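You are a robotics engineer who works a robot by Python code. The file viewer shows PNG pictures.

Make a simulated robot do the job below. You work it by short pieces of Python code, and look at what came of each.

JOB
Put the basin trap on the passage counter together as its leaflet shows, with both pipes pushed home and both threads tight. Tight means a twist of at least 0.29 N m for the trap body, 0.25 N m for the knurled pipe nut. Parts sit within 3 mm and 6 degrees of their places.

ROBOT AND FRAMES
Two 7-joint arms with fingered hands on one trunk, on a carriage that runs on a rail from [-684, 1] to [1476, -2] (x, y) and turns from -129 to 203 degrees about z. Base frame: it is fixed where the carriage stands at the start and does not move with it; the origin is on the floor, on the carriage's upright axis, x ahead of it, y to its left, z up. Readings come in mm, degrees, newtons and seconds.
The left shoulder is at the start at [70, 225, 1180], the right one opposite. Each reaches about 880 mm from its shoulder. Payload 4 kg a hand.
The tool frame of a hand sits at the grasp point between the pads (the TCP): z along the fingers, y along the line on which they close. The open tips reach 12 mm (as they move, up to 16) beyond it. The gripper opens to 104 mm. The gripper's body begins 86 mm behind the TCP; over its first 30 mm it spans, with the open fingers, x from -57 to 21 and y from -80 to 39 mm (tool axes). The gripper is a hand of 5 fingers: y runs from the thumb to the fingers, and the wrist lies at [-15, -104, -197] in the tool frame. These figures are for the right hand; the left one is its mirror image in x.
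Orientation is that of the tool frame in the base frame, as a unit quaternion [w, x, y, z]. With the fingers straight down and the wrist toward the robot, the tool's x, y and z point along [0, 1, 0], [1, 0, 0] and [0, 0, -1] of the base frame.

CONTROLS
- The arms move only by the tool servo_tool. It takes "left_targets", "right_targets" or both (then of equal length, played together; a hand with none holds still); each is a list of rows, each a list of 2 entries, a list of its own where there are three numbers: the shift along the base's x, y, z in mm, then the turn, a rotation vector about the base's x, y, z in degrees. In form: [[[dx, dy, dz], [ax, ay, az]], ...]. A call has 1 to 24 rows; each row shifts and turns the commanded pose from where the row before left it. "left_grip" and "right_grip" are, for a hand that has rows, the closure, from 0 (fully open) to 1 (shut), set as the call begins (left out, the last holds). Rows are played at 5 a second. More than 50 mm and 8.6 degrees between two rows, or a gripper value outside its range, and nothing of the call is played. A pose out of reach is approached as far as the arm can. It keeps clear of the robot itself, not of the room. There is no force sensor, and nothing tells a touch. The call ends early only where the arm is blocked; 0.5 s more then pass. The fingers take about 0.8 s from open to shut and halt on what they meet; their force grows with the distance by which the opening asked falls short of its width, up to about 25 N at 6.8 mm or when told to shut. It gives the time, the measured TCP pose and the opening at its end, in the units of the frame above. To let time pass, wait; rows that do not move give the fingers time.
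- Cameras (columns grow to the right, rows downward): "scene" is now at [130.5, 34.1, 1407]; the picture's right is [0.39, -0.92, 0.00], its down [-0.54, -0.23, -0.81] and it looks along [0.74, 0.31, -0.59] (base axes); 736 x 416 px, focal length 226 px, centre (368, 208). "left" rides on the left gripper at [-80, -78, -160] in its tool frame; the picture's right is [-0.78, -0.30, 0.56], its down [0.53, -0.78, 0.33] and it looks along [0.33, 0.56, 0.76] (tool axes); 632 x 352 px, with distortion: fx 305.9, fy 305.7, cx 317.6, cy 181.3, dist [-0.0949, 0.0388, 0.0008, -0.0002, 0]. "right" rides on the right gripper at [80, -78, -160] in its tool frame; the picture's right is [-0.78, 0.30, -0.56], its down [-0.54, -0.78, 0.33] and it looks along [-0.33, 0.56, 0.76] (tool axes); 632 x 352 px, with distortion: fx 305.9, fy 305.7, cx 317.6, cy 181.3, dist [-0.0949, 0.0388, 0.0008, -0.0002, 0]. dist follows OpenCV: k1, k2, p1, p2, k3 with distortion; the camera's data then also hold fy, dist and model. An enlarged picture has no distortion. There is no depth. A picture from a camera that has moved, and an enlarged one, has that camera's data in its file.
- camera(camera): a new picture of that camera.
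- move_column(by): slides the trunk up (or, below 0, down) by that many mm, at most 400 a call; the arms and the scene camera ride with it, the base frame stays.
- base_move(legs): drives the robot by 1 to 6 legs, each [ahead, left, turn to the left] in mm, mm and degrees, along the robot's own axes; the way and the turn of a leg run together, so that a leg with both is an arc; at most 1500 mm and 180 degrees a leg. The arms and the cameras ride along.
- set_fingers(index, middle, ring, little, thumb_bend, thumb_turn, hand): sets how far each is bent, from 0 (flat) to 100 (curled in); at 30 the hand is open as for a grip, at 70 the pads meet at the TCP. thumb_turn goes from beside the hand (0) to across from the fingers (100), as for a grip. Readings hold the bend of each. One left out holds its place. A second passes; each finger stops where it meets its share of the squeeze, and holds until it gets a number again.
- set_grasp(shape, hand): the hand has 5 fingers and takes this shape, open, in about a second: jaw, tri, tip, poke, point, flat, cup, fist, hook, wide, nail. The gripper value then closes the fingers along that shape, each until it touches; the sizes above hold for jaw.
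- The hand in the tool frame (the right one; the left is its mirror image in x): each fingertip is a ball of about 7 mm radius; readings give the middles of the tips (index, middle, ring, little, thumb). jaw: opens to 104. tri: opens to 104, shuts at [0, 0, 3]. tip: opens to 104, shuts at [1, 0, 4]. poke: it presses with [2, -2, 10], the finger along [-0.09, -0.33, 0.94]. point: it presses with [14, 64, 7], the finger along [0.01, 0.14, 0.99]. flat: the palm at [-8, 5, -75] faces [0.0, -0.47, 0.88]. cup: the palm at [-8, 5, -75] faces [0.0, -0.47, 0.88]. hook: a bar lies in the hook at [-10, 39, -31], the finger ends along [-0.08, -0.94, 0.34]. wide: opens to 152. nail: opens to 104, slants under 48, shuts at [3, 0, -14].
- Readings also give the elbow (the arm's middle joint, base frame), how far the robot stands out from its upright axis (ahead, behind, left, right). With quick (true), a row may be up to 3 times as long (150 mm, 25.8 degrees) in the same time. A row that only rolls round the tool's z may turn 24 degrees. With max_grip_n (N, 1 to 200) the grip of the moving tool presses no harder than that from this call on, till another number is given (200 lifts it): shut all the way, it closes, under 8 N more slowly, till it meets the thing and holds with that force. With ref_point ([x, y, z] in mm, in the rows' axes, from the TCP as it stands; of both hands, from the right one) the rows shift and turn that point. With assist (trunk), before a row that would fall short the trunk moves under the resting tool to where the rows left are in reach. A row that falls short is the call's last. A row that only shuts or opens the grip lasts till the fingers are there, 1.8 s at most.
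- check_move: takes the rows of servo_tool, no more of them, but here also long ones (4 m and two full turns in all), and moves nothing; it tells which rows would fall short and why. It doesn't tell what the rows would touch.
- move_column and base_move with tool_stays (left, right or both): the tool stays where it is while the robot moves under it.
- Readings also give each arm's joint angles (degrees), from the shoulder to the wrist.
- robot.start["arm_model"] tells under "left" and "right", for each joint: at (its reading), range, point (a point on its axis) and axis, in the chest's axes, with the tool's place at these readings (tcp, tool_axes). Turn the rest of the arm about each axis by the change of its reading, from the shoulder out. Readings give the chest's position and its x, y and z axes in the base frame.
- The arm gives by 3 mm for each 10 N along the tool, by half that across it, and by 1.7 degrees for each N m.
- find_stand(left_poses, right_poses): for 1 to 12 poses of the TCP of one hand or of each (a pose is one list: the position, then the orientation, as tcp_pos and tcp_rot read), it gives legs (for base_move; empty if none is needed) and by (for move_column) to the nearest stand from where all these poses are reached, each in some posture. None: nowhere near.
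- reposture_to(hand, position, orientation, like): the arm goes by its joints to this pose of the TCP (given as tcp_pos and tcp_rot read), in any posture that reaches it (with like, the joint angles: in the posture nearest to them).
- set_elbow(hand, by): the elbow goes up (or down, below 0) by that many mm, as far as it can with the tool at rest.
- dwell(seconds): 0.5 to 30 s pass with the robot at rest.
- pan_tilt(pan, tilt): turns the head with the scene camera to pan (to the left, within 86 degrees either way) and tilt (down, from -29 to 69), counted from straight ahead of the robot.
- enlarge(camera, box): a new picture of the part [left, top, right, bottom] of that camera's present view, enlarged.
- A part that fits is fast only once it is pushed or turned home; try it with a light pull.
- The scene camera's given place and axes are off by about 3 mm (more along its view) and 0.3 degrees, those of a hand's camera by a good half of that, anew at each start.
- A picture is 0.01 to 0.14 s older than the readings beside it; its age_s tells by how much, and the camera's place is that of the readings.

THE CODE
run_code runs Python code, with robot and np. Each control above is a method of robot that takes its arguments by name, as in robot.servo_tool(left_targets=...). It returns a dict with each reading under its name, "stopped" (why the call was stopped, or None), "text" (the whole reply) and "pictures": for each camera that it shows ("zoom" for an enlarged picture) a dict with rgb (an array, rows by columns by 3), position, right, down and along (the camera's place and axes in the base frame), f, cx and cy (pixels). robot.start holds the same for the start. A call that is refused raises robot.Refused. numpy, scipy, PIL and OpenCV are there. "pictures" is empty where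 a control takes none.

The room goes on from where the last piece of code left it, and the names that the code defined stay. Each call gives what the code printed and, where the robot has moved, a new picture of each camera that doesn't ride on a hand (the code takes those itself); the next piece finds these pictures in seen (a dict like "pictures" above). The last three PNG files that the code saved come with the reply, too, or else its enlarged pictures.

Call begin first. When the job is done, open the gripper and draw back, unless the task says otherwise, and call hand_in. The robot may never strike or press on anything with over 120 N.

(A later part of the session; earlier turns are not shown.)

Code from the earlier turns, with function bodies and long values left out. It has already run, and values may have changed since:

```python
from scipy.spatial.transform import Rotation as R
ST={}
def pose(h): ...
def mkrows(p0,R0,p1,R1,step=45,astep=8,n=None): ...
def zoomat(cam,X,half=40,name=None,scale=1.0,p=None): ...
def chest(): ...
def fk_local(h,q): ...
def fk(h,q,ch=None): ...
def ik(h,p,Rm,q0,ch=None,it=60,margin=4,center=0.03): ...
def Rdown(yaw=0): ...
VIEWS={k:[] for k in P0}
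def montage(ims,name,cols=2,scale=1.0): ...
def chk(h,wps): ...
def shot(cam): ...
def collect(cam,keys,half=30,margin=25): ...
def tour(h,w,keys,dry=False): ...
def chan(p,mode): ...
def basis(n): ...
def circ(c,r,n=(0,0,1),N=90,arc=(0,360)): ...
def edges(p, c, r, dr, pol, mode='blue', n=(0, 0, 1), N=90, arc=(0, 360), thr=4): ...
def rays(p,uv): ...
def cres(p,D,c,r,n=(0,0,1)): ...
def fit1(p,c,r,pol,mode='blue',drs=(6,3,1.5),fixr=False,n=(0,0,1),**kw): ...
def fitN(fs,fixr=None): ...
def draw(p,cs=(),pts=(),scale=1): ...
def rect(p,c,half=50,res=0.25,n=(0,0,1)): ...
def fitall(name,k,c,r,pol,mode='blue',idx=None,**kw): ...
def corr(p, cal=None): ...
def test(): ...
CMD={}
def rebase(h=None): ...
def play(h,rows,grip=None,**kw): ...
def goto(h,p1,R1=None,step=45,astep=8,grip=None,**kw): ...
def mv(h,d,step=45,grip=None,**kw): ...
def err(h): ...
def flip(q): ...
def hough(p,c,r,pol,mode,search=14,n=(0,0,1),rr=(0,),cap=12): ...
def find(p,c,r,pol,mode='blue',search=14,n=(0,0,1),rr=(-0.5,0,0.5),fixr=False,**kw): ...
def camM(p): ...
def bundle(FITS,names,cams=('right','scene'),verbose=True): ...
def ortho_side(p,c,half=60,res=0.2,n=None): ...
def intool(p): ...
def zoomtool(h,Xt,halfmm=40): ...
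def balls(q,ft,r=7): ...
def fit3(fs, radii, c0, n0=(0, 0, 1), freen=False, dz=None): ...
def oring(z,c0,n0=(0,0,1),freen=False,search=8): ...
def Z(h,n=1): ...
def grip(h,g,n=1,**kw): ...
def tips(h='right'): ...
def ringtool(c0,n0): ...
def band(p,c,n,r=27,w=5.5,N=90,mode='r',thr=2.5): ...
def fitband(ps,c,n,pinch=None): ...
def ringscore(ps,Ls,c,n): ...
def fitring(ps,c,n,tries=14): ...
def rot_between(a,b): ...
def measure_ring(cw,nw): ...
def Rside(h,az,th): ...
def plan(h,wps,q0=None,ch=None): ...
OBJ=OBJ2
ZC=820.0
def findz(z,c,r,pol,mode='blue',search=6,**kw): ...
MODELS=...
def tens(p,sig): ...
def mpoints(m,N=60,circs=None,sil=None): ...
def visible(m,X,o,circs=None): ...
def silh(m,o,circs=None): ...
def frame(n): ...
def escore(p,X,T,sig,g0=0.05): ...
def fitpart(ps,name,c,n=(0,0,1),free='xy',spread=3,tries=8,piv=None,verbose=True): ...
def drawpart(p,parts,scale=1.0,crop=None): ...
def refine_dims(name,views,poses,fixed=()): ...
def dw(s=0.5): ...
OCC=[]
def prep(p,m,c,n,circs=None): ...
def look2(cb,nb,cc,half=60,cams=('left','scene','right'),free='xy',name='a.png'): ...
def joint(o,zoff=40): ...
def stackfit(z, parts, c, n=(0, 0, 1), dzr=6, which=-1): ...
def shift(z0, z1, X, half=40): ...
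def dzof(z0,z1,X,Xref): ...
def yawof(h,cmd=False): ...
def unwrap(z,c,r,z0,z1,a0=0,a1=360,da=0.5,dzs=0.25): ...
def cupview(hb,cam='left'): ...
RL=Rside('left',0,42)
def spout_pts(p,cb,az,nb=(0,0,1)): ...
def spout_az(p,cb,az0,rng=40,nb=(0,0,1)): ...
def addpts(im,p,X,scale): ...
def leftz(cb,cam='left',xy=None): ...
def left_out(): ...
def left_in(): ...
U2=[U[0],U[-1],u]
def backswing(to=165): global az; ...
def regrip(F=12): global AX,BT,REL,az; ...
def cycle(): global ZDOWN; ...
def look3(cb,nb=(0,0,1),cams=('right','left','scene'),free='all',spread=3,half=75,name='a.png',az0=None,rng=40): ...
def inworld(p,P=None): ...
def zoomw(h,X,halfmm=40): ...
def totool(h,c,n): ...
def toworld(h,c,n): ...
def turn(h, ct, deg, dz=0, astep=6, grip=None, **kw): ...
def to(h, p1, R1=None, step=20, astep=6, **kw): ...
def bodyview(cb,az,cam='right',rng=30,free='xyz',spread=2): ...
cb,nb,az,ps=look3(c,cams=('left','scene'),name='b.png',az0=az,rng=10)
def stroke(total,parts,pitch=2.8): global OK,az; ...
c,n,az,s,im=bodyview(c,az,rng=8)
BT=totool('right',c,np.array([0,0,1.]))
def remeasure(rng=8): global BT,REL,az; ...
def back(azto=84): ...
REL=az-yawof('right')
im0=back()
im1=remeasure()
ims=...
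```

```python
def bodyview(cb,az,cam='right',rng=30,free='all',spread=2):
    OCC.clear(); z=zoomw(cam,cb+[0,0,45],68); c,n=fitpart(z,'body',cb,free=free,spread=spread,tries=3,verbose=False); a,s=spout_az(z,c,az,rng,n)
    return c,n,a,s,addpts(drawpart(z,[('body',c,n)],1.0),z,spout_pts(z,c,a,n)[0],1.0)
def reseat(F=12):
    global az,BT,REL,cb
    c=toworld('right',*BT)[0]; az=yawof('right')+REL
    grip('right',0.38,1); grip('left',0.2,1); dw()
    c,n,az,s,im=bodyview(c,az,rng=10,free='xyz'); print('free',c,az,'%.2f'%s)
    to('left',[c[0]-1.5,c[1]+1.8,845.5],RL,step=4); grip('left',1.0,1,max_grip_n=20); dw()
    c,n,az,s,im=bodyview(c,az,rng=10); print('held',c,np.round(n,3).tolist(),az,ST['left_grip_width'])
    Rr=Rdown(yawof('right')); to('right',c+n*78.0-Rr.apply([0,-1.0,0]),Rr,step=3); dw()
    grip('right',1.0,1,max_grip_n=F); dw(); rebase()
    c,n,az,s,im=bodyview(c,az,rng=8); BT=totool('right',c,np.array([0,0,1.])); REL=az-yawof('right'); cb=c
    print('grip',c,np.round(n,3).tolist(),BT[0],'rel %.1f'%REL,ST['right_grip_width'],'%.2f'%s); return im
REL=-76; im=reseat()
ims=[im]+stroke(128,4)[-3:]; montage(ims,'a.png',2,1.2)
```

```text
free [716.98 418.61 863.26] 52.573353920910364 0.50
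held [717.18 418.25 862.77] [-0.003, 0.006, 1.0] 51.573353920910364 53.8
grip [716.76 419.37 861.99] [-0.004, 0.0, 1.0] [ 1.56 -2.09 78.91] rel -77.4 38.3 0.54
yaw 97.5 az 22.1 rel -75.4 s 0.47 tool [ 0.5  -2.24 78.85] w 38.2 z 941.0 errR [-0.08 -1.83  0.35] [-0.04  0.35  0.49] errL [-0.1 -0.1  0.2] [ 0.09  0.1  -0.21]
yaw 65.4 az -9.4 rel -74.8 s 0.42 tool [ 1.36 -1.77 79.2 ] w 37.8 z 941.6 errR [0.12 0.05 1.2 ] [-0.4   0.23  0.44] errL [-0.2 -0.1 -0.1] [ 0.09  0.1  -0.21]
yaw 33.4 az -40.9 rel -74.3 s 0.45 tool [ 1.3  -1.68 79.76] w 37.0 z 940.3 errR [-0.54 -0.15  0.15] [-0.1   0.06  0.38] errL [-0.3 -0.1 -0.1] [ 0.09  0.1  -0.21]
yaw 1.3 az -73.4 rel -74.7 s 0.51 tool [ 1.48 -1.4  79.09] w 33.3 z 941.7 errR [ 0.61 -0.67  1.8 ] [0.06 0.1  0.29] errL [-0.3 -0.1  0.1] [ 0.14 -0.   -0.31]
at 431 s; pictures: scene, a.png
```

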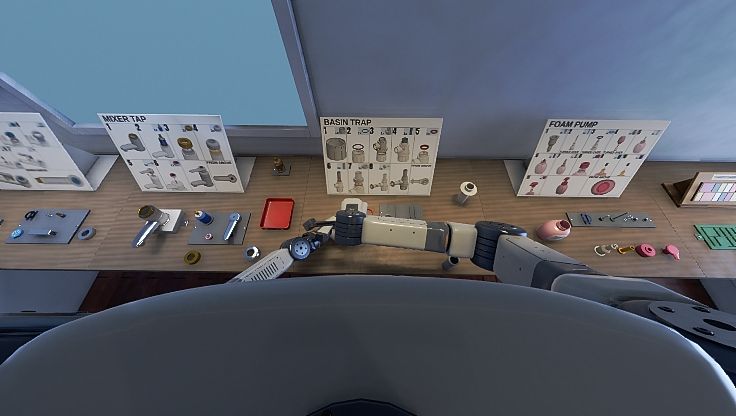

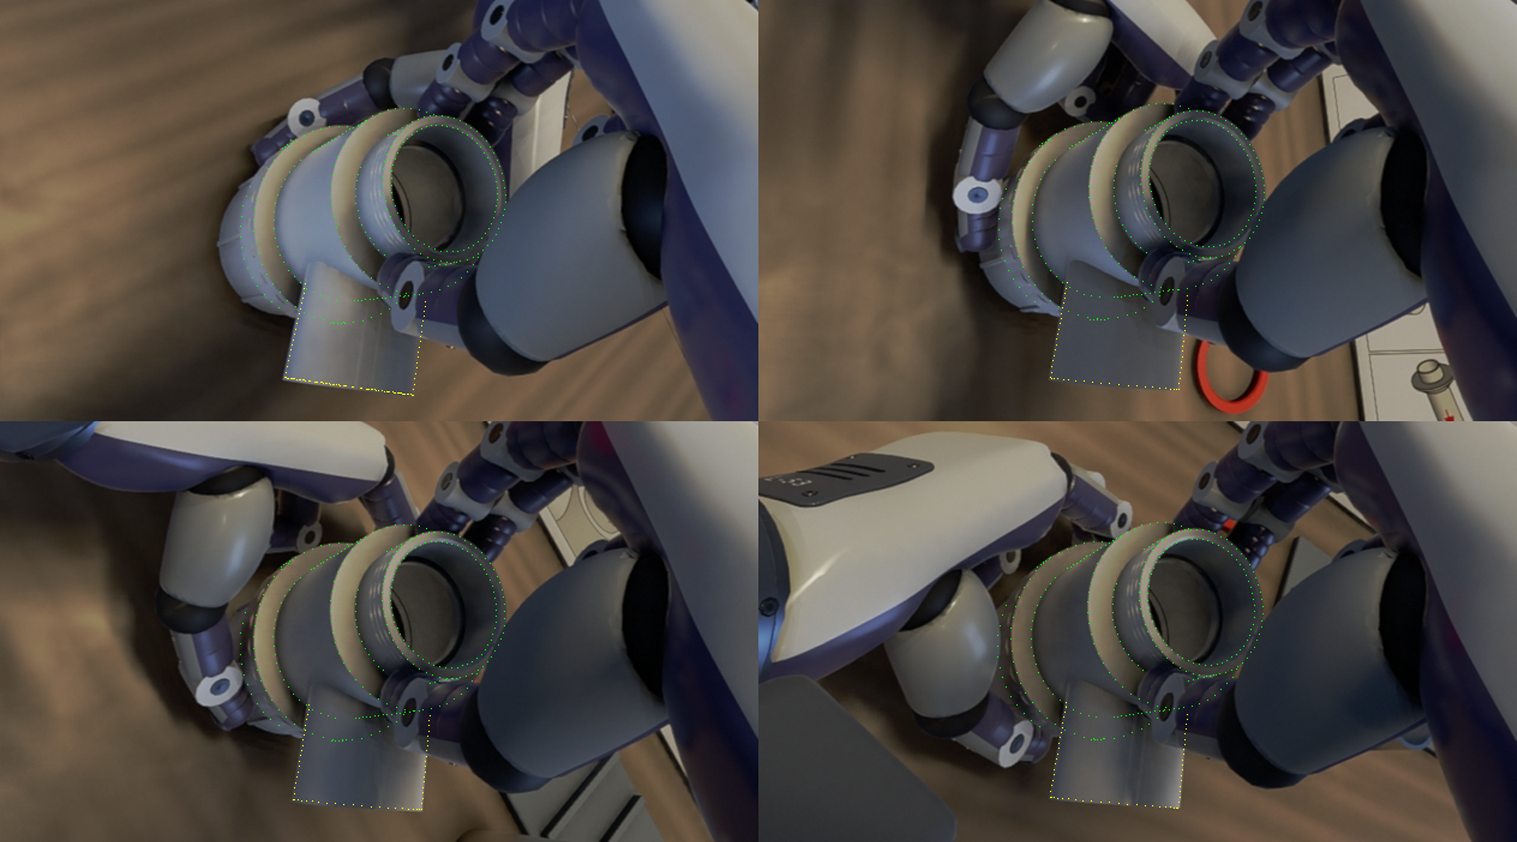

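```python
def remeasure(rng=8):
    global az,BT,REL
    c,n,az,s,im=bodyview(toworld('right',*BT)[0],yawof('right')+REL,rng=rng,spread=1.5); BT=totool('right',c,np.array([0,0,1.])); REL=az-yawof('right')
    print('meas',c,np.round(n,3).tolist(),'tool',BT[0],'rel %.1f'%REL,'w',ST['right_grip_width'],'s %.2f'%s); return im
def back(azto=82):
    grip('right',1.0,1,max_grip_n=18); grip('left',0.15,1); dw(); z0=pose('right')[0][2]
    mv('right',[0,0,5],step=3); turn('right',BT[0],azto-REL-yawof('right'),0,astep=7); dw()
    im=remeasure()
    c=toworld('right',*BT)[0]; d=np.array([715,418.3,0])-c; d[2]=0; rebase('right'); mv('right',d,step=3)
    mv('right',[0,0,z0-0.7-pose('right')[0][2]],step=2); dw(); return im
LZ=844.5
def reseat(F=12):
    global az,BT,REL,cb
    c=toworld('right',*BT)[0]; az=yawof('right')+REL
    grip('right',0.38,1); grip('left',0.2,1); dw()
    c,n,az,s,im=bodyview(c,az,rng=10,free='xyz'); print('free',c,az,'%.2f'%s)
    to('left',[c[0]-1.5,c[1]+1.8,LZ],RL,step=4); grip('left',1.0,1,max_grip_n=25); dw()
    c,n,az,s,im=bodyview(c,az,rng=10); print('held',c,np.round(n,3).tolist(),az,ST['left_grip_width'])
    Rr=Rdown(yawof('right')); to('right',c+n*78.0-Rr.apply([0,-1.0,0]),Rr,step=3); dw()
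    grip('right',1.0,1,max_grip_n=F); dw(); rebase()
    c,n,az,s,im=bodyview(c,az,rng=8); BT=totool('right',c,np.array([0,0,1.])); REL=az-yawof('right'); cb=c
    print('grip',c,np.round(n,3).tolist(),BT[0],'rel %.1f'%REL,ST['right_grip_width'],'%.2f'%s); return im
REL=az-yawof('right'); back(); im=reseat()
ims=[im]+stroke(156,8)[-3:]; montage(ims,'a.png',2,1.2)
```

```text
meas [718.67 416.34 866.74] [-0.02, -0.016, 1.0] tool [ 1.88 -2.02 79.97] rel -74.7 w 32.8 s 0.53
free [715.09 422.84 861.86] 79.159580408168 0.45
held [713.34 425.9  862.5 ] [0.038, -0.002, 0.999] 83.159580408168 53.5
grip [714.33 424.87 859.26] [0.017, -0.012, 1.0] [-2.07 -2.4  82.75] rel -73.0 36.7 0.40
yaw 137.3 az 62.2 rel -75.1 s 0.37 tool [-2.9  -2.36 85.3 ] w 36.8 z 942.3 errR [-0.23  0.92  0.45] [-0.06  0.01  0.11] errL [-0.2  1.8 -1.1] [-0.26 -0.    0.01]
yaw 117.9 az 45.7 rel -72.2 s 0.37 tool [-2.24 -4.54 85.78] w 36.8 z 942.3 errR [-0.23  0.97  0.6 ] [-0.27  0.01  0.21] errL [-0.5  2.  -1.2] [-0.36  0.05 -0.04]
at 457 s; pictures: scene, a.png
```

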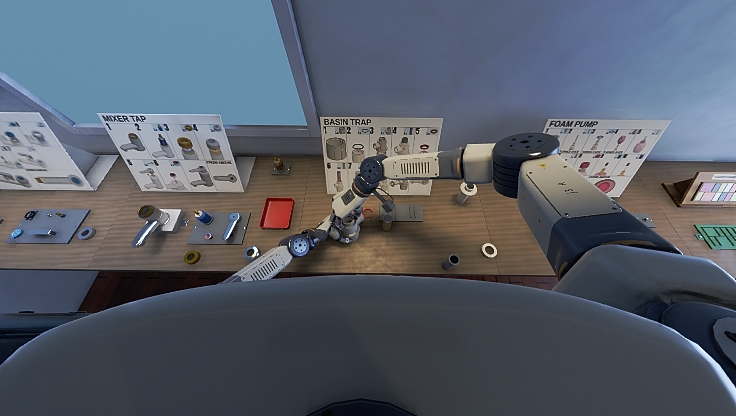

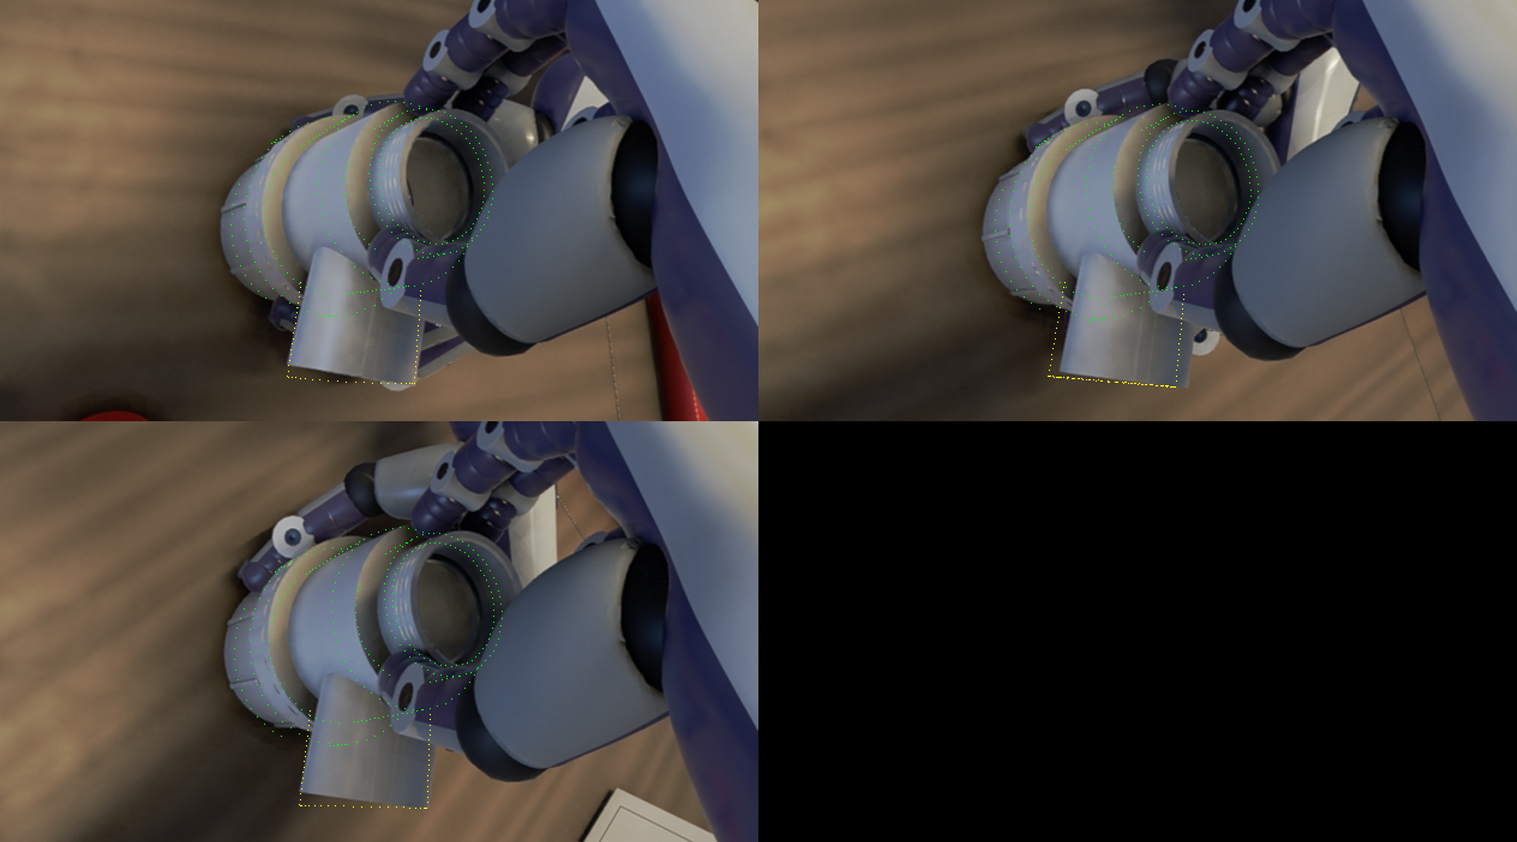

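```python
grip('right',0.3,1); mv('right',[0,0,30],step=8); dw(); print(tips('left').tolist(),ST['left_grip_width'])
cb,nb,az,ps=look3(np.array([713,424,862.]),az0=45,spread=5,half=65)
```

```text
[[-8.7, 31.7, 3.8], [8.0, 33.3, 3.4], [25.4, -3.5, -64.8], [36.9, -6.5, -70.8], [1.7, -38.9, 3.3]] 51.5
body at [711.16 422.4  863.7 ] n [-0.019, 0.004, 1.0] score 0.64
az [(39.0, 0.5551830172207958), (15.5, 0.4709172397146747), (38.0, 0.5601637104164073)]
at 460 s; pictures: scene, a.png
```

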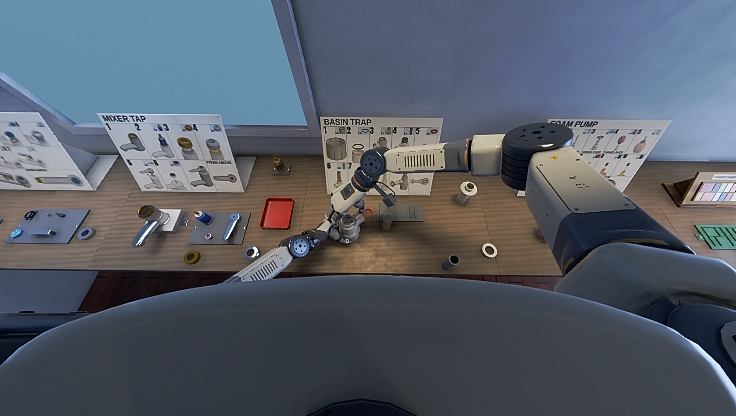

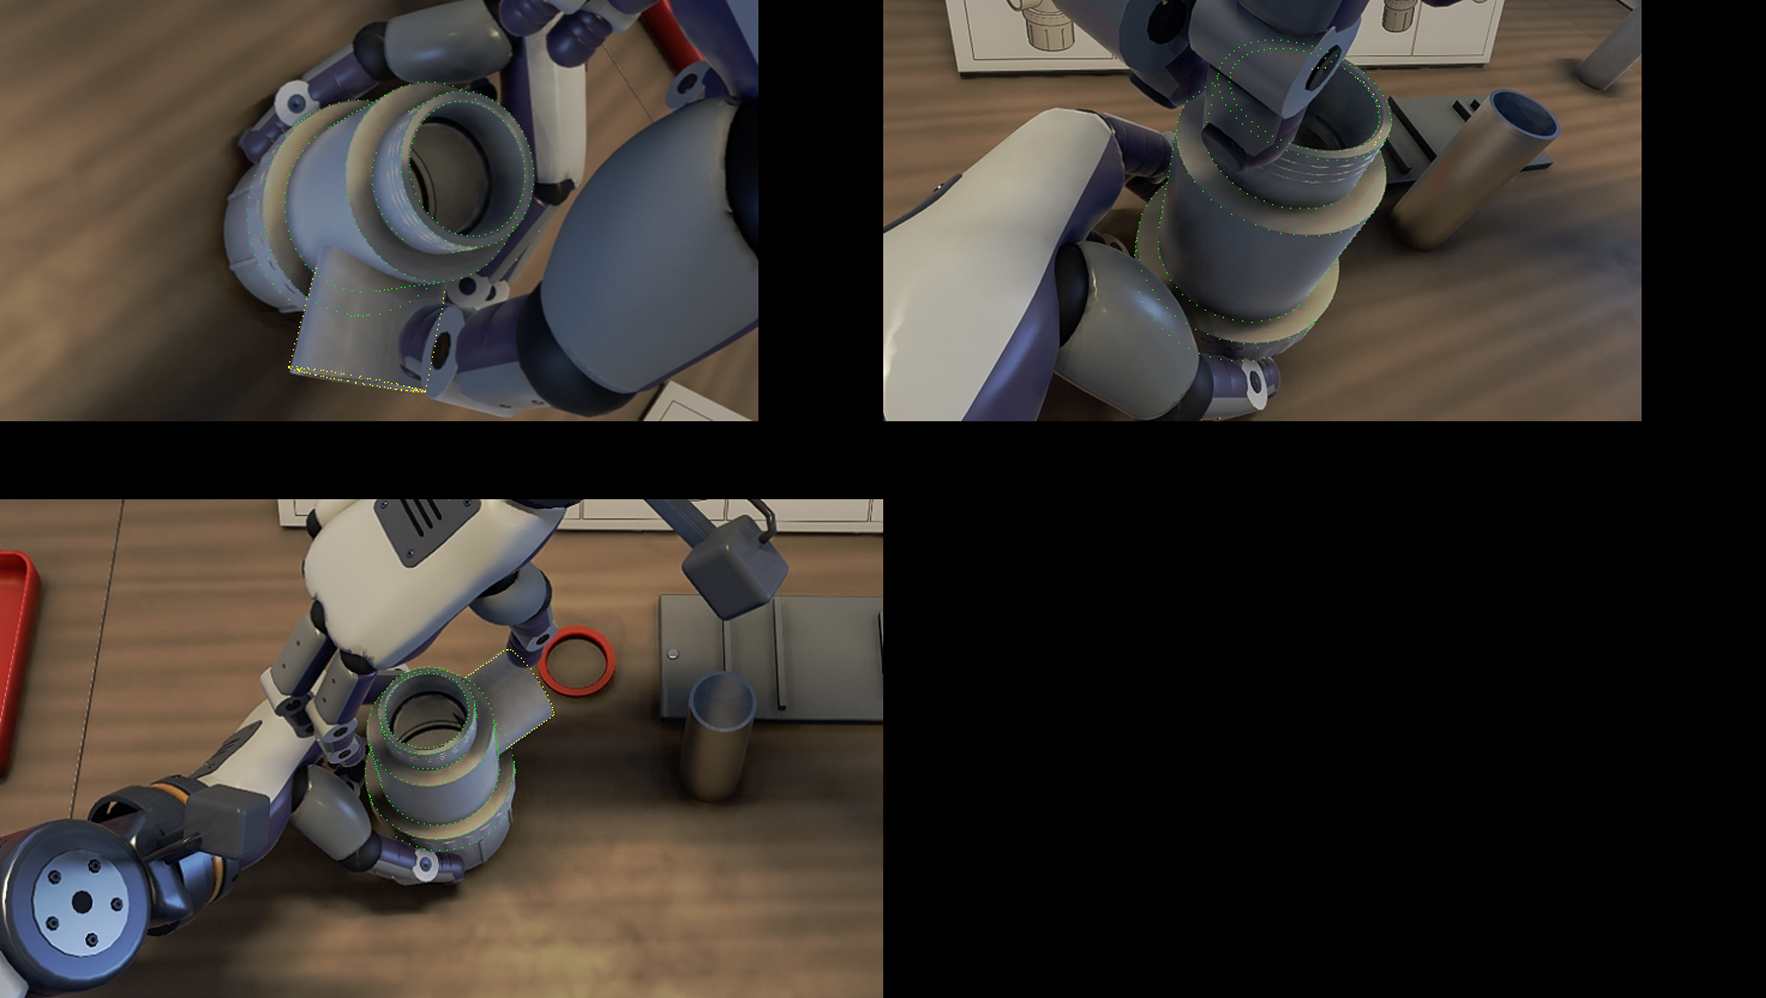

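```python
def bodyview(cb,az,rng=30,free='all',spread=2.5,cams=('right','scene','left')):
    OCC.clear(); ps=[zoomw(c,cb+[0,0,45],68 if c!='scene' else 60) for c in cams]
    c,n=fitpart(ps,'body',cb,free=free,spread=spread,tries=4,verbose=False); z=ps[0]
    c,n=fitpart(z,'body',c,n,free='xy',spread=0.8,tries=2,verbose=False); a,s=spout_az(z,c,az,rng,n)
    return c,n,a,s,addpts(drawpart(z,[('body',c,n)],1.0),z,spout_pts(z,c,a,n)[0],1.0)
def gripneck(c,n,F=12):
    global az,BT,REL,cb
    Rr=Rdown(yawof('right')); to('right',c+n*78.0-Rr.apply([0,-1.0,0]),Rr,step=5); dw()
    c,n,az,s,im=bodyview(c,az,rng=8); d=c+n*78-toworld('right',np.array([0,-1.0,0]),n)[0]; print('fix',d)
    if np.linalg.norm(d)>1: mv('right',d,step=3)
    grip('right',1.0,1,max_grip_n=F); dw(); rebase()
    c,n,az,s,im=bodyview(c,az,rng=8); BT=totool('right',c+n*75,np.array([0,0,1.])); BT=(BT[0]+[0,0,75],BT[1]); REL=az-yawof('right'); cb=c
    print('grip',c,np.round(n,3).tolist(),BT[0],'rel %.1f'%REL,ST['right_grip_width'],'%.2f'%s); return im
def stroke(total,parts,pitch=2.5,slip=5):
    ims=[]; global az,OK
    OK=True
    for k in range(parts):
        r=turn('right',BT[0],-total/parts,-pitch*total/parts/360,astep=5); dw()
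        c,n,az,s,im=bodyview(toworld('right',*BT)[0],az-total/parts*0.5,rng=total/parts*0.5+6,spread=1.5); ims.append(im); ct=totool('right',c+n*75,n)[0]+[0,0,75]
        print('yaw %.1f az %.1f rel %.1f s %.2f'%(yawof('right'),az,az-yawof('right'),s),'z %.1f'%c[2],'tool',ct,'w',ST['right_grip_width'],'errR',*err('right'),'errL',*err('left'))
        if r.get('bad') or az-yawof('right')>REL+slip or not 30<ST['right_grip_width']<42 or np.linalg.norm(ct-BT[0])>4: OK=False; break
    return ims
az=38.5; im=gripneck(cb,nb)
ims=[im]+stroke(116,6)[-3:]; montage(ims,'a.png',2,1.2)
```

```text
fix [-0.93  0.3   0.9 ]
grip [711.75 423.01 863.82] [-0.029, 0.012, 1.0] [ 0.38 -0.87 78.02] rel -77.7 36.7 0.61
yaw 98.4 az 22.2 rel -76.2 s 0.62 z 863.7 tool [ 0.28 -1.02 78.05] w 35.8 errR [ 0.99 -0.32  0.03] [-0.21  0.1  -0.06] errL [ 0.2  0.  -0.1] [-0.01 -0.   -0.26]
yaw 79.3 az 3.3 rel -76.0 s 0.62 z 866.1 tool [ 1.08 -1.94 76.66] w 35.8 errR [-2.15  0.31  1.17] [-0.38  0.1   0.22] errL [0.5 1.2 1.3] [-0.01 -0.   -0.26]
yaw 59.9 az -16.5 rel -76.4 s 0.60 z 865.7 tool [ 1.5  -1.52 76.34] w 36.3 errR [-0.91 -0.39  0.6 ] [-0.3   0.17  0.16] errL [0.7 0.9 1.1] [ 0.14 -0.   -0.31]
yaw 40.6 az -25.8 rel -66.4 s 0.48 z 864.7 tool [ 2.62 -1.5  77.87] w 35.3 errR [-1.04 -0.29  1.24] [-0.11  0.25  0.2 ] errL [-0.5 -0.8  1.3] [-0.13 -0.   -0.56]
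at 472 s; pictures: scene, a.png
```

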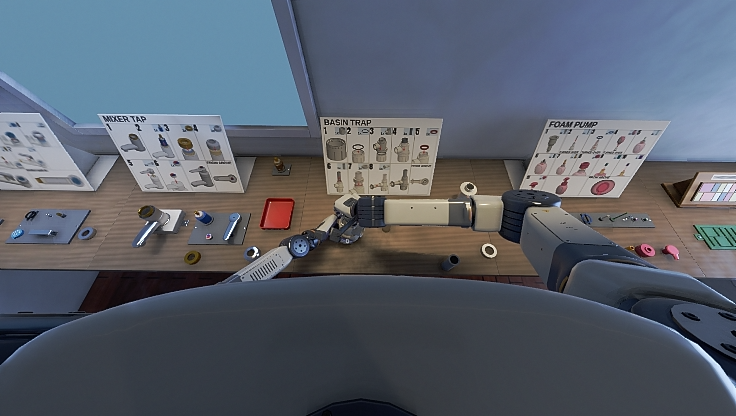

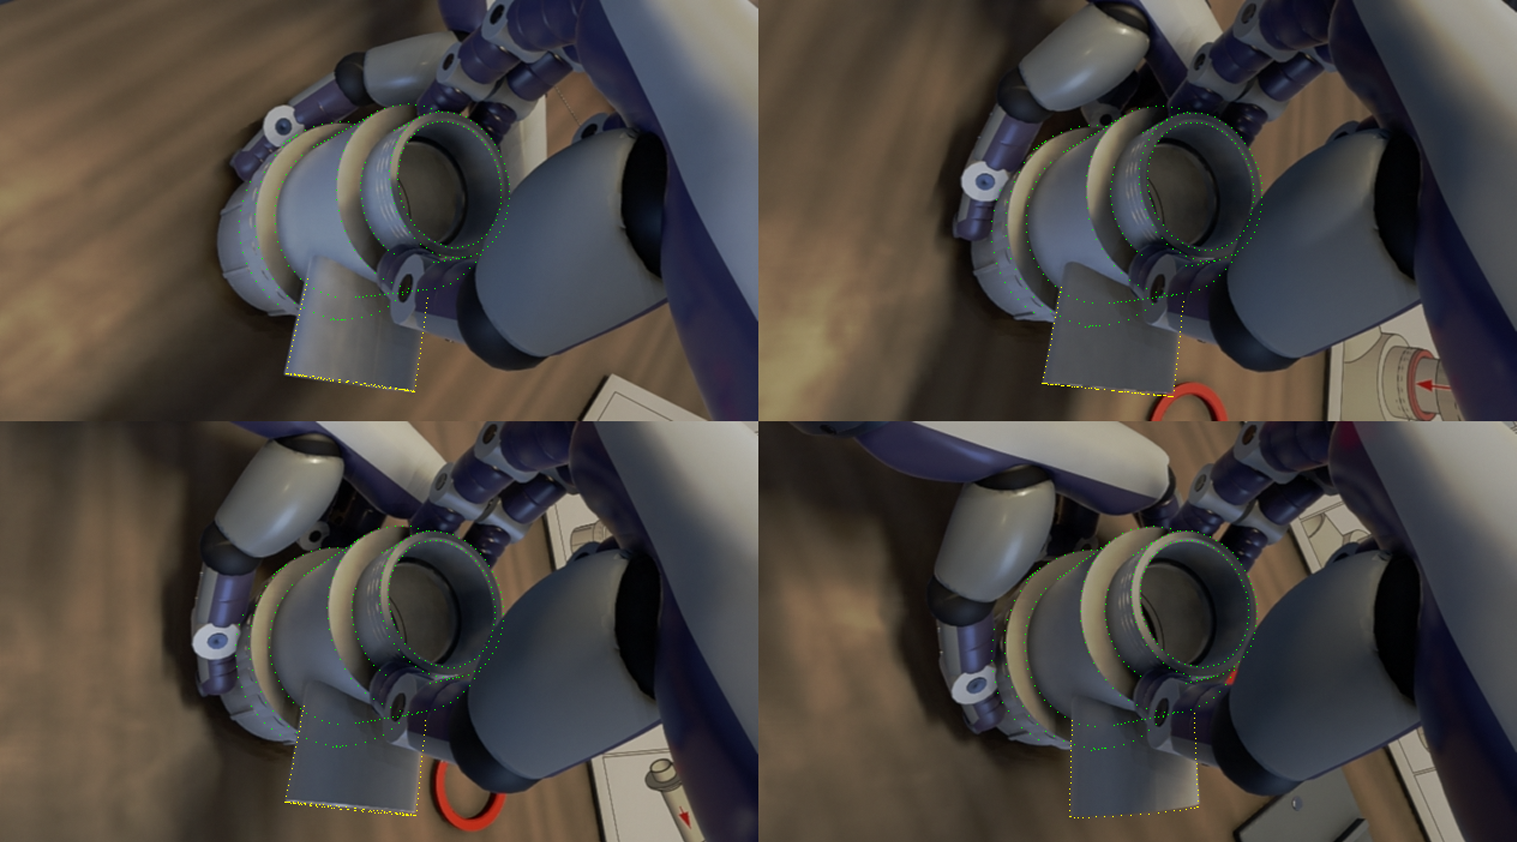

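```python
def rv(h): return np.degrees((pose(h)[1]*CMD[h][1].inv()).as_rotvec())
L0=pose('left')[1]
grip('right',0.38,1); dw(); print('left twist on release',np.degrees((pose('left')[1]*L0.inv()).as_rotvec()))
rebase('right'); turn('right',BT[0],35,0); dw()
c,n,az,s,im=bodyview(toworld('right',*BT)[0],az,rng=8); print(c,n,az,s)
im=gripneck(c,n,25); ims=[im]
def ribs(z,c):
    u=unwrap(z,np.array([c[0],c[1],ZC]),32.7,5,36,250,345,0.25,0.25); return u
zs0=zoomw('scene',cb,50); U=[ribs(zs0,cb)]; L0=pose('left')[1]
for k in range(6):
    turn('right',BT[0],-6,0,astep=2); dw()
    c,n,az,s,im=bodyview(toworld('right',*BT)[0],az-3,rng=7,spread=1.2); ims.append(im); U.append(ribs(zoomw('scene',cb,50),c))
    print('yaw %.1f az %.1f rel %.1f s %.2f'%(yawof('right'),az,az-yawof('right'),s),'tool',totool('right',c+n*75,n)[0],'w',ST['right_grip_width'],'R',rv('right'),'L',np.degrees((pose('left')[1]*L0.inv()).as_rotvec()),err('right')[0],err('left')[0])
    if az-yawof('right')>REL+9: break
montage([ims[0],ims[-1]],'a.png',2,1.2); montage(U,'b.png',1,1.2)
```

```text
left twist on release [0.34 0.   0.65]
[710.42 422.12 863.09] [-0.04  0.01  1.  ] -23.33333333333332 0.6293918624200483
fix [-0.19 -0.07 -0.24]
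grip [711.21 422.98 862.09] [-0.027, 0.011, 1.0] [ 0.25 -0.9  78.74] rel -98.0 30.0 0.62
yaw 69.5 az -24.8 rel -94.3 s 0.61 tool [-0.92 -0.75  3.75] w 29.9 R [-0.07  0.08  0.27] L [ 0.04 -0.   -0.36] [-0.5   0.03  0.3 ] [0.1 0.1 0.3]
yaw 63.8 az -30.3 rel -94.1 s 0.65 tool [ 0.33 -1.23  1.77] w 29.1 R [-0.11 -0.09  0.55] L [-0.19 -0.   -0.71] [-2.42 -0.72  0.1 ] [1.3 0.1 1.3]
yaw 58.2 az -35.8 rel -94.0 s 0.68 tool [ 0.41 -1.48  2.14] w 29.1 R [ 0.24 -0.04  0.95] L [-0.24 -0.   -0.86] [-2.24 -0.09  0.5 ] [ 1.4 -0.1  1.4]
yaw 52.5 az -38.3 rel -90.8 s 0.62 tool [ 0.04 -1.    3.77] w 29.2 R [ 0.13 -0.11  1.26] L [-0.15  0.1  -1.07] [-2.03 -1.94  1.  ] [ 0.6 -1.2  2.1]
yaw 46.5 az -40.3 rel -86.9 s 0.62 tool [ 3.23 -1.3   3.46] w 28.7 R [-0.15 -0.11  1.31] L [ 0.26 -0.05 -1.14] [-0.83 -0.08  1.6 ] [ 2.6 -0.6  2.7]
at 488 s; pictures: scene, a.png, b.png
```

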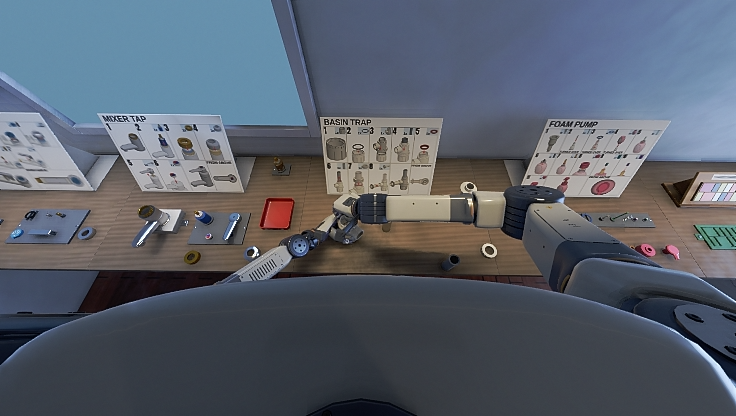

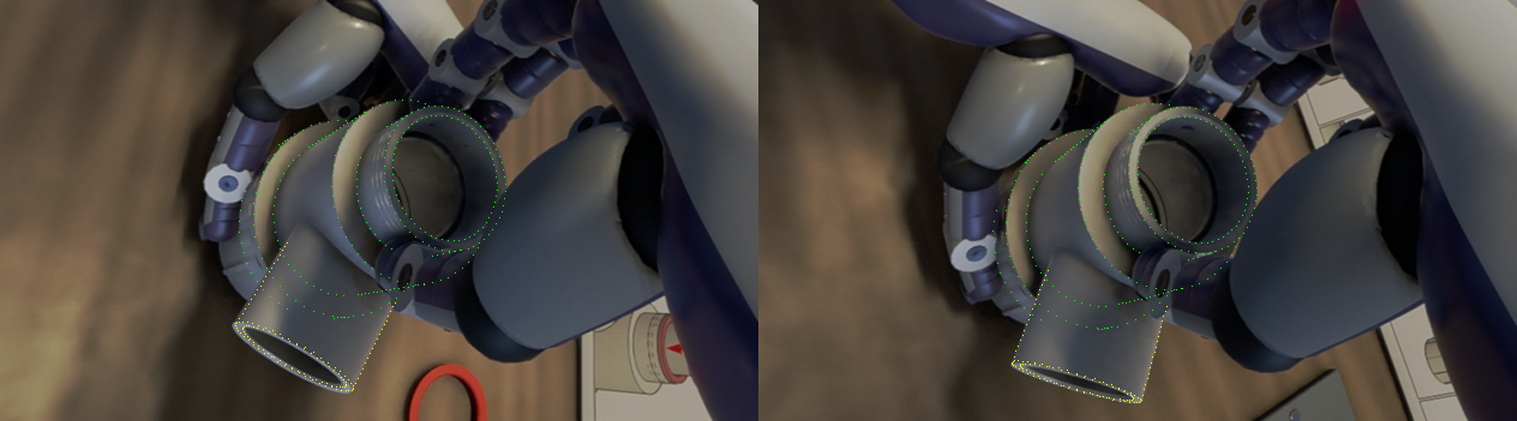

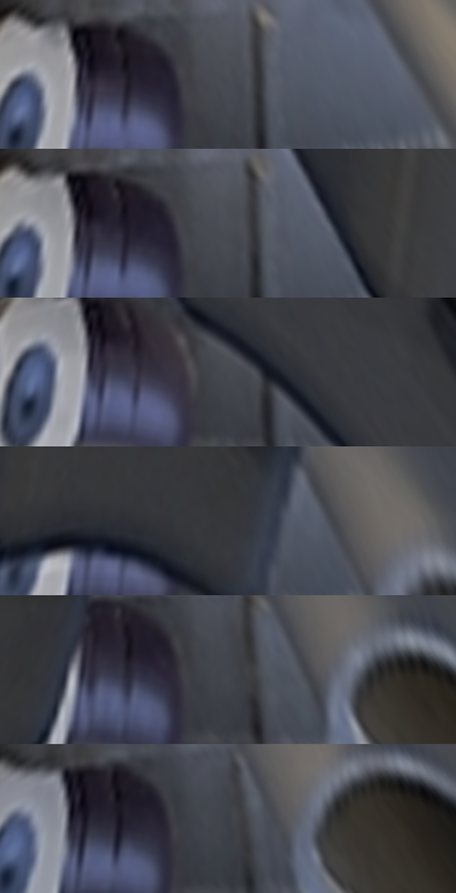

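```python
turn('right',BT[0],2,0,astep=2); grip('right',0.3,1); dw(); rebase('right'); mv('right',[0,0,50],step=10)
grip('left',1.0,1,max_grip_n=5); grip('left',0.1,1); dw(); rebase('left'); left_out(); rebase()
cb,nb,az,ps=look3(np.array([712,422,862.]),az0=-36,spread=3,half=75,rng=15)
CC=np.array([cb[0],cb[1],ZC]); z,c2,h,u=cupview(42); print(c2,h); montage([U2[0],U2[2],u],'b.png',3,1.2)
```

```text
body at [710.71 419.44 861.42] n [0.005, 0.028, 1.0] score 0.55
az [(-36.0, 0.6847821647888677), (-40.0, 0.4070911112108886), (-37.0, 0.688180552457111)]
[710.14 419.84 820.  ] 41.95506749333944
at 499 s; pictures: scene, a.png, b.png
```

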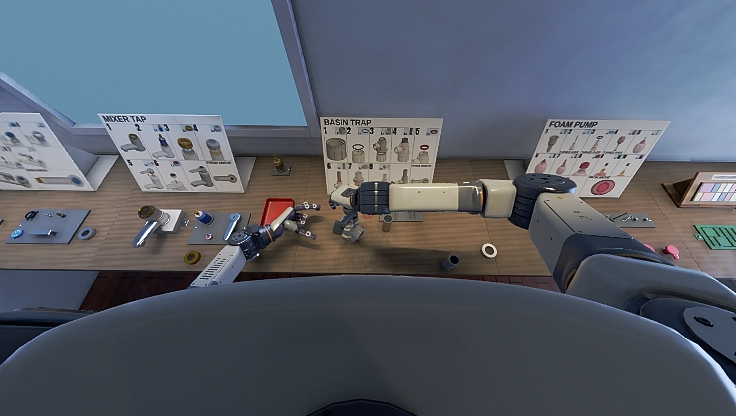

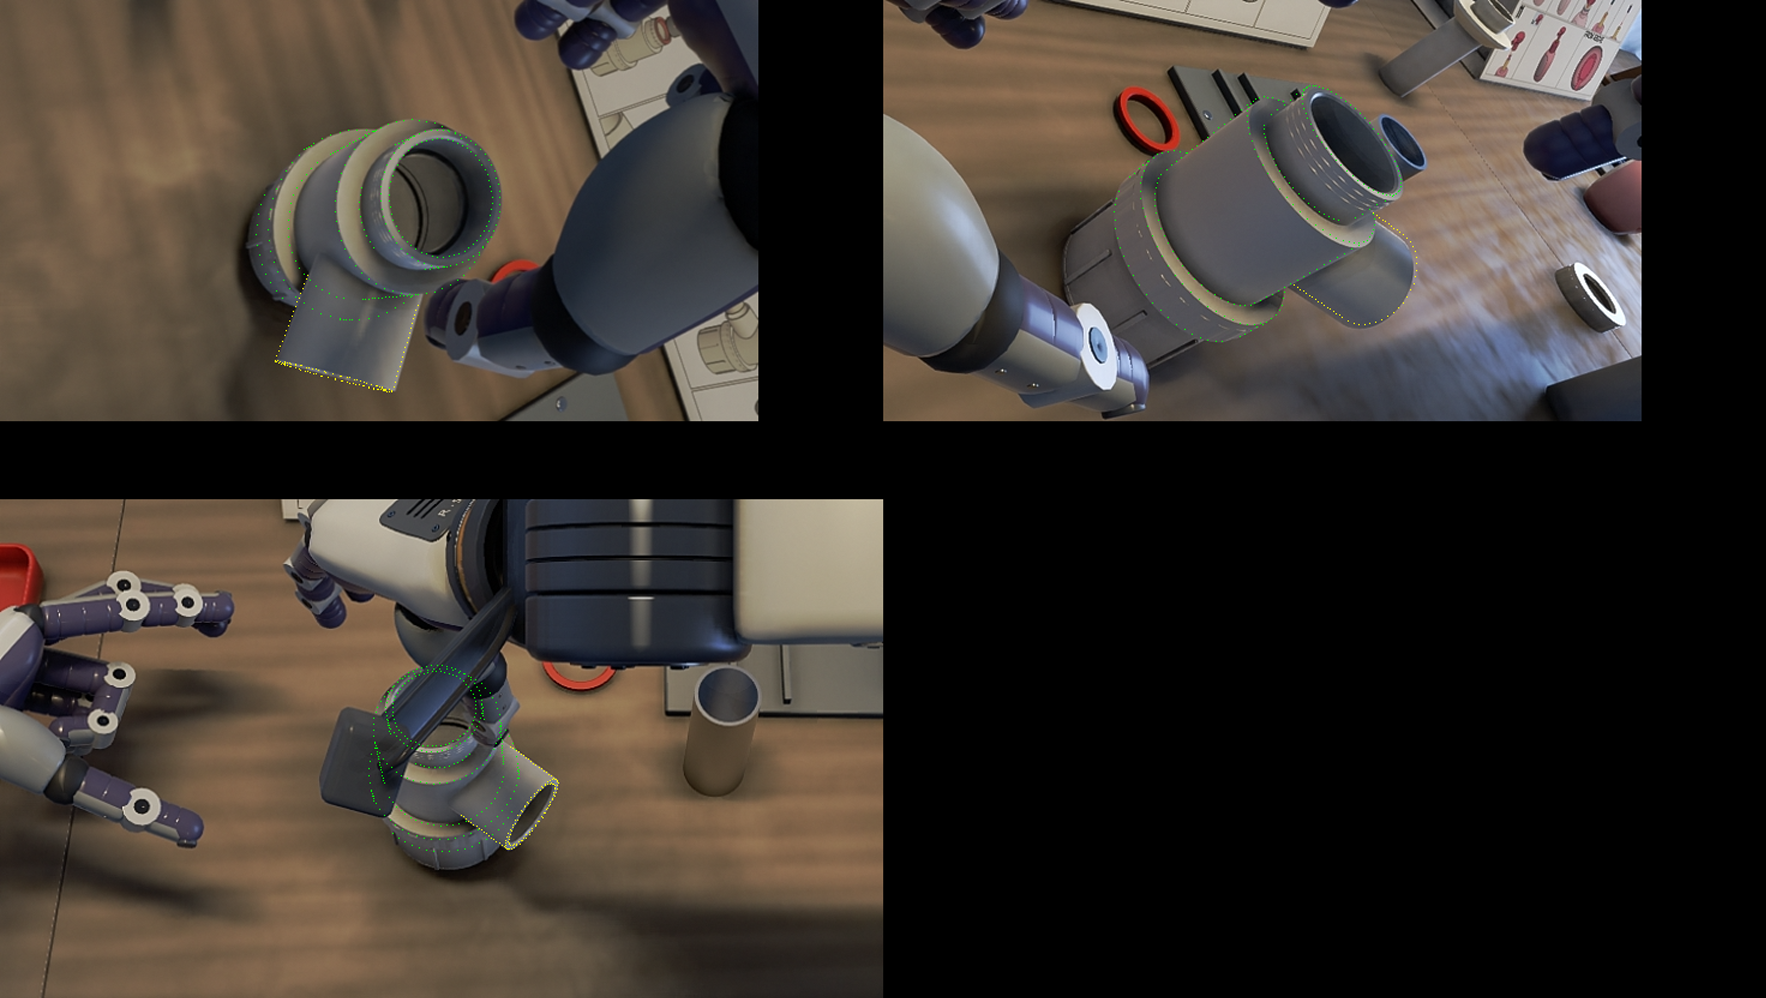

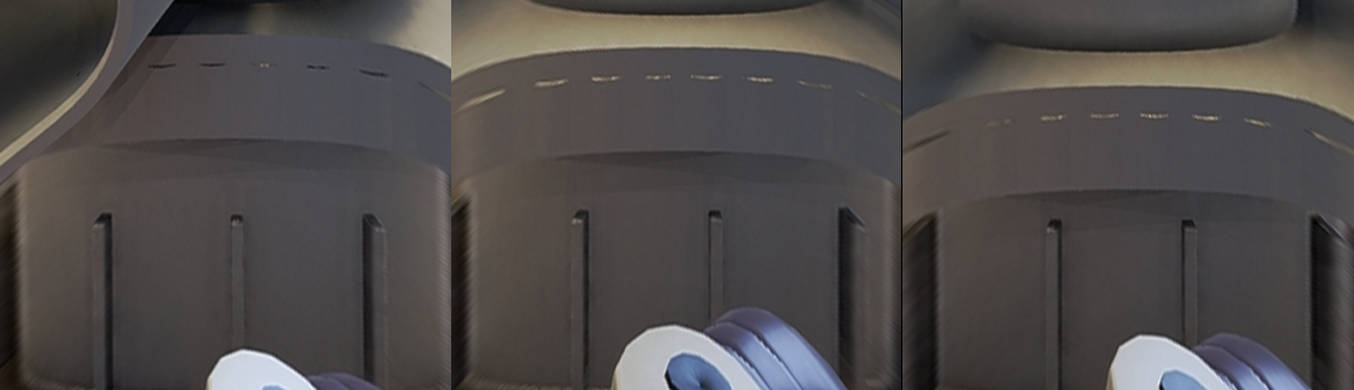

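```python
HB=41.7; STK=np.array([710.7,419.8,ZC]); SAZ=-36.5
MODELS['dip']=dict(circ=[[84.3,18.2],[84.3,13.65],[81.5,18.2],[0,15.5]],sol=lambda c:[(c[2][0],c[0][0],c[0][1]),(0,c[2][0],c[3][1])])
OCC.clear(); DIP=np.array([*OBJ['dip'][:2],ZC])
vd=[corr(VIEWS['dip'][i]) for i in (0,2,3,4,5,6)]; pd_=[fitpart(v,'dip',DIP,tries=2,spread=1,verbose=False) for v in vd]
refine_dims('dip',vd,pd_,fixed=(0,1))
w=[([850,400,1000],Rdown(60)),([1055,306,980],Rdown(80)),([1055,306,900],Rdown(80))]; plan('right',w); chk('right',w)
for p1,R1 in w[:2]: r=to('right',p1,R1,step=35)
dw(); z=zoomw('right',DIP+[0,0,55],60); c,n=fitpart(z,'dip',DIP,tries=3)
montage([drawpart(z,[('dip',c,n)],1.2),drawpart(vd[2],[('dip',*pd_[2])],1.2),drawpart(vd[3],[('dip',*pd_[3])],1.2)],'a.png',2)
```

```text
2 [81.5 18.2] -> (np.float64(0.7719371289416961), array([84. , 18.2]))
3 [ 0.  15.5] -> (np.float64(0.7442031944849153), array([ 0. , 15.9]))
[ 850  400 1000] err 0.0 [ 42.  48. -79. 118.  42. -45.  14.] [1238.  239. 1256.]
[1055  306  980] err 0.0 [ 19.  81. -65. 117.  98. -31. -67.] [1332.  108. 1366.]
[1055  306  900] err 0.0 [ 10.  70. -60. 104.  98. -31. -75.] [1312.  108. 1302.]
every row is in reach
right fingertips at the last pose, as now bent (base frame): [[1012.0, 303.0, 897.0], [1015.0, 321.0, 897.0], [1067.0, 328.0, 956.0], [1069.0, 339.0, 962.0], [1099.0, 297.0, 898.0]]
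dip at [1054.39  305.39  820.  ] n [0.0, 0.0, 1.0] score 0.70
at 503 s; pictures: scene, a.png
```

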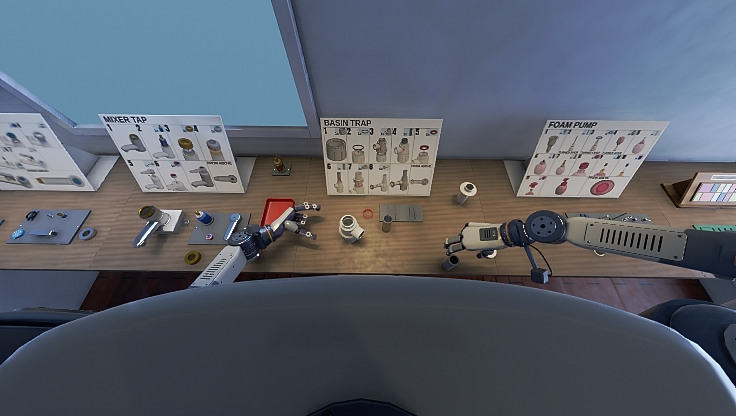

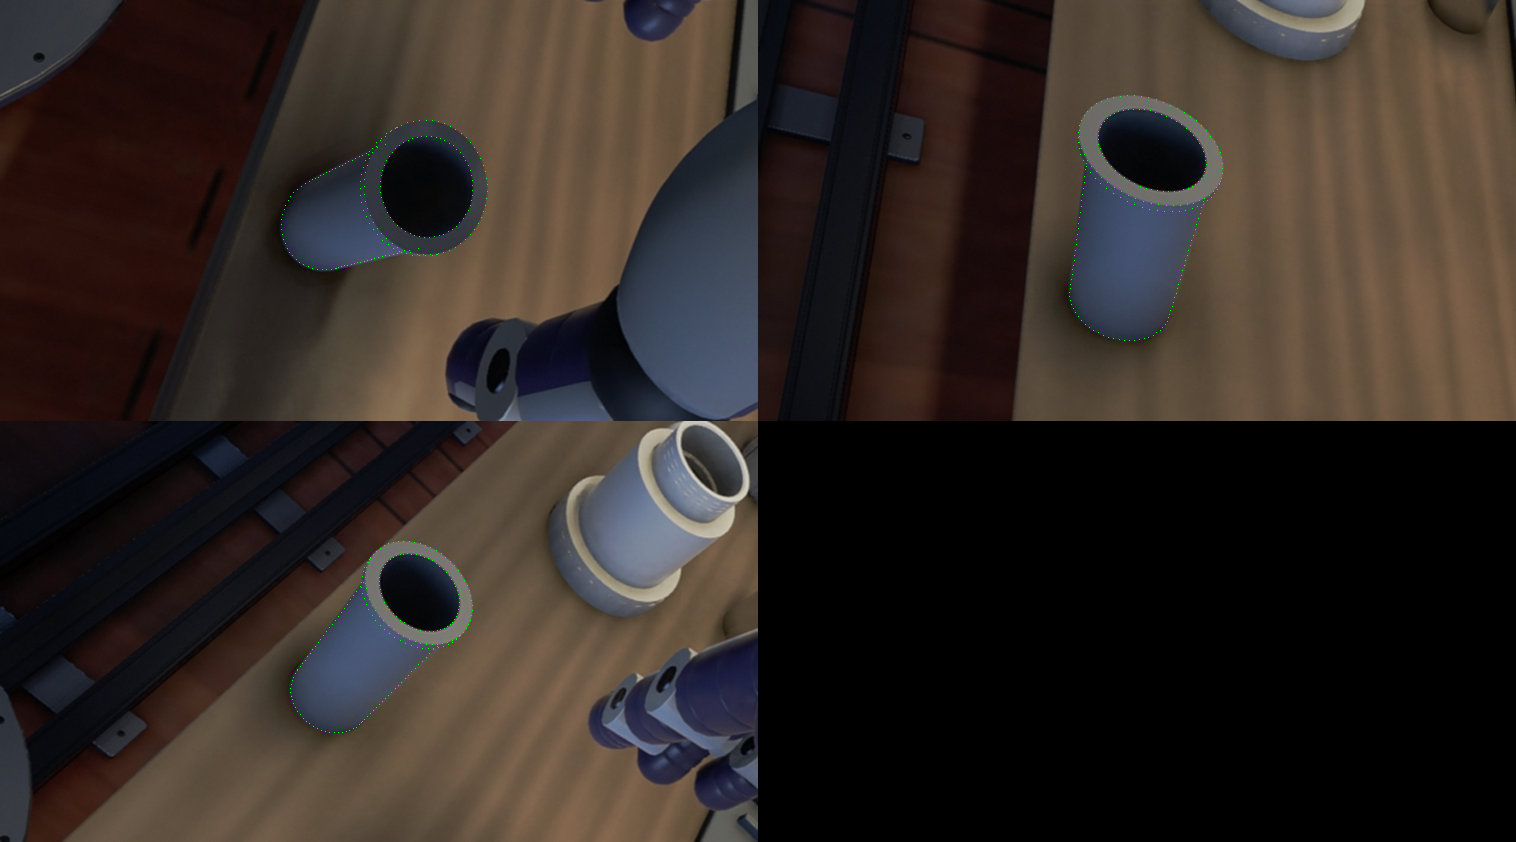

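```python
MODELS['dip']['circ']=[[84.3,18.2],[84.3,13.65],[81.8,18.2],[0,15.8]]
def approach(name,c,zgrip,Rr,heights,half=60,yoff=-1.0,zc=50,h='right'):
    ims=[]
    for dz in heights:
        to(h,c+[0,0,zgrip+dz]-Rr.apply([0,yoff,0]),Rr,step=10); dw(); OCC.clear()
        z=zoomw(h,c+[0,0,zc],half); c2,n=fitpart(z,name,c,tries=3,spread=1.5); ims.append(drawpart(z,[(name,c2,n)],1.2))
        if np.linalg.norm(c2-c)>4: print('MOVED?'); return None,ims
        c=c2
    print('in tool',totool(h,c,n)[0]); return c,ims
grip('right',0.38,1)
c,ims=approach('dip',c,80,Rdown(80),(40,18,0))
if c is not None:
    d=c+[0,0,80]-toworld('right',np.array([0,-1.,0]),n)[0]; print(d)
    if np.linalg.norm(d[:2])>1: mv('right',[d[0],d[1],0])
    grip('right',1.0,1,max_grip_n=10); dw(); print(ST['right_grip_width'],tips()[[0,1,4]].tolist())
    mv('right',[0,0,20],step=6); dw()
    z=zoomw('right',c+[0,0,70],60); c,n=fitpart(z,'dip',c+[0,0,20],free='all',spread=2,tries=4); ims.append(drawpart(z,[('dip',c,n)],1.2)); DT=totool('right',c,n); print(DT,ST['right_grip_width'])
montage(ims,'a.png',2)
```

```text
dip at [1054.79  305.66  820.  ] n [0.0, 0.0, 1.0] score 0.73
dip at [1055.46  305.45  820.  ] n [0.0, 0.0, 1.0] score 0.75
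dip at [1054.97  305.82  820.  ] n [0.0, 0.0, 1.0] score 0.75
in tool [ 0.23 -0.31 79.3 ]
[-0.72 -0.11  0.7 ]
24.7 [[8.4, 17.6, 4.9], [-9.4, 16.9, 3.4], [0.1, -22.8, 3.3]]
dip at [1057.46  305.46  840.77] n [-0.033, 0.011, 0.999] score 0.68
(array([ 0.38, -3.86, 78.53]), array([-0.01,  0.03, -1.  ])) 24.7
at 514 s; pictures: scene, a.png
```

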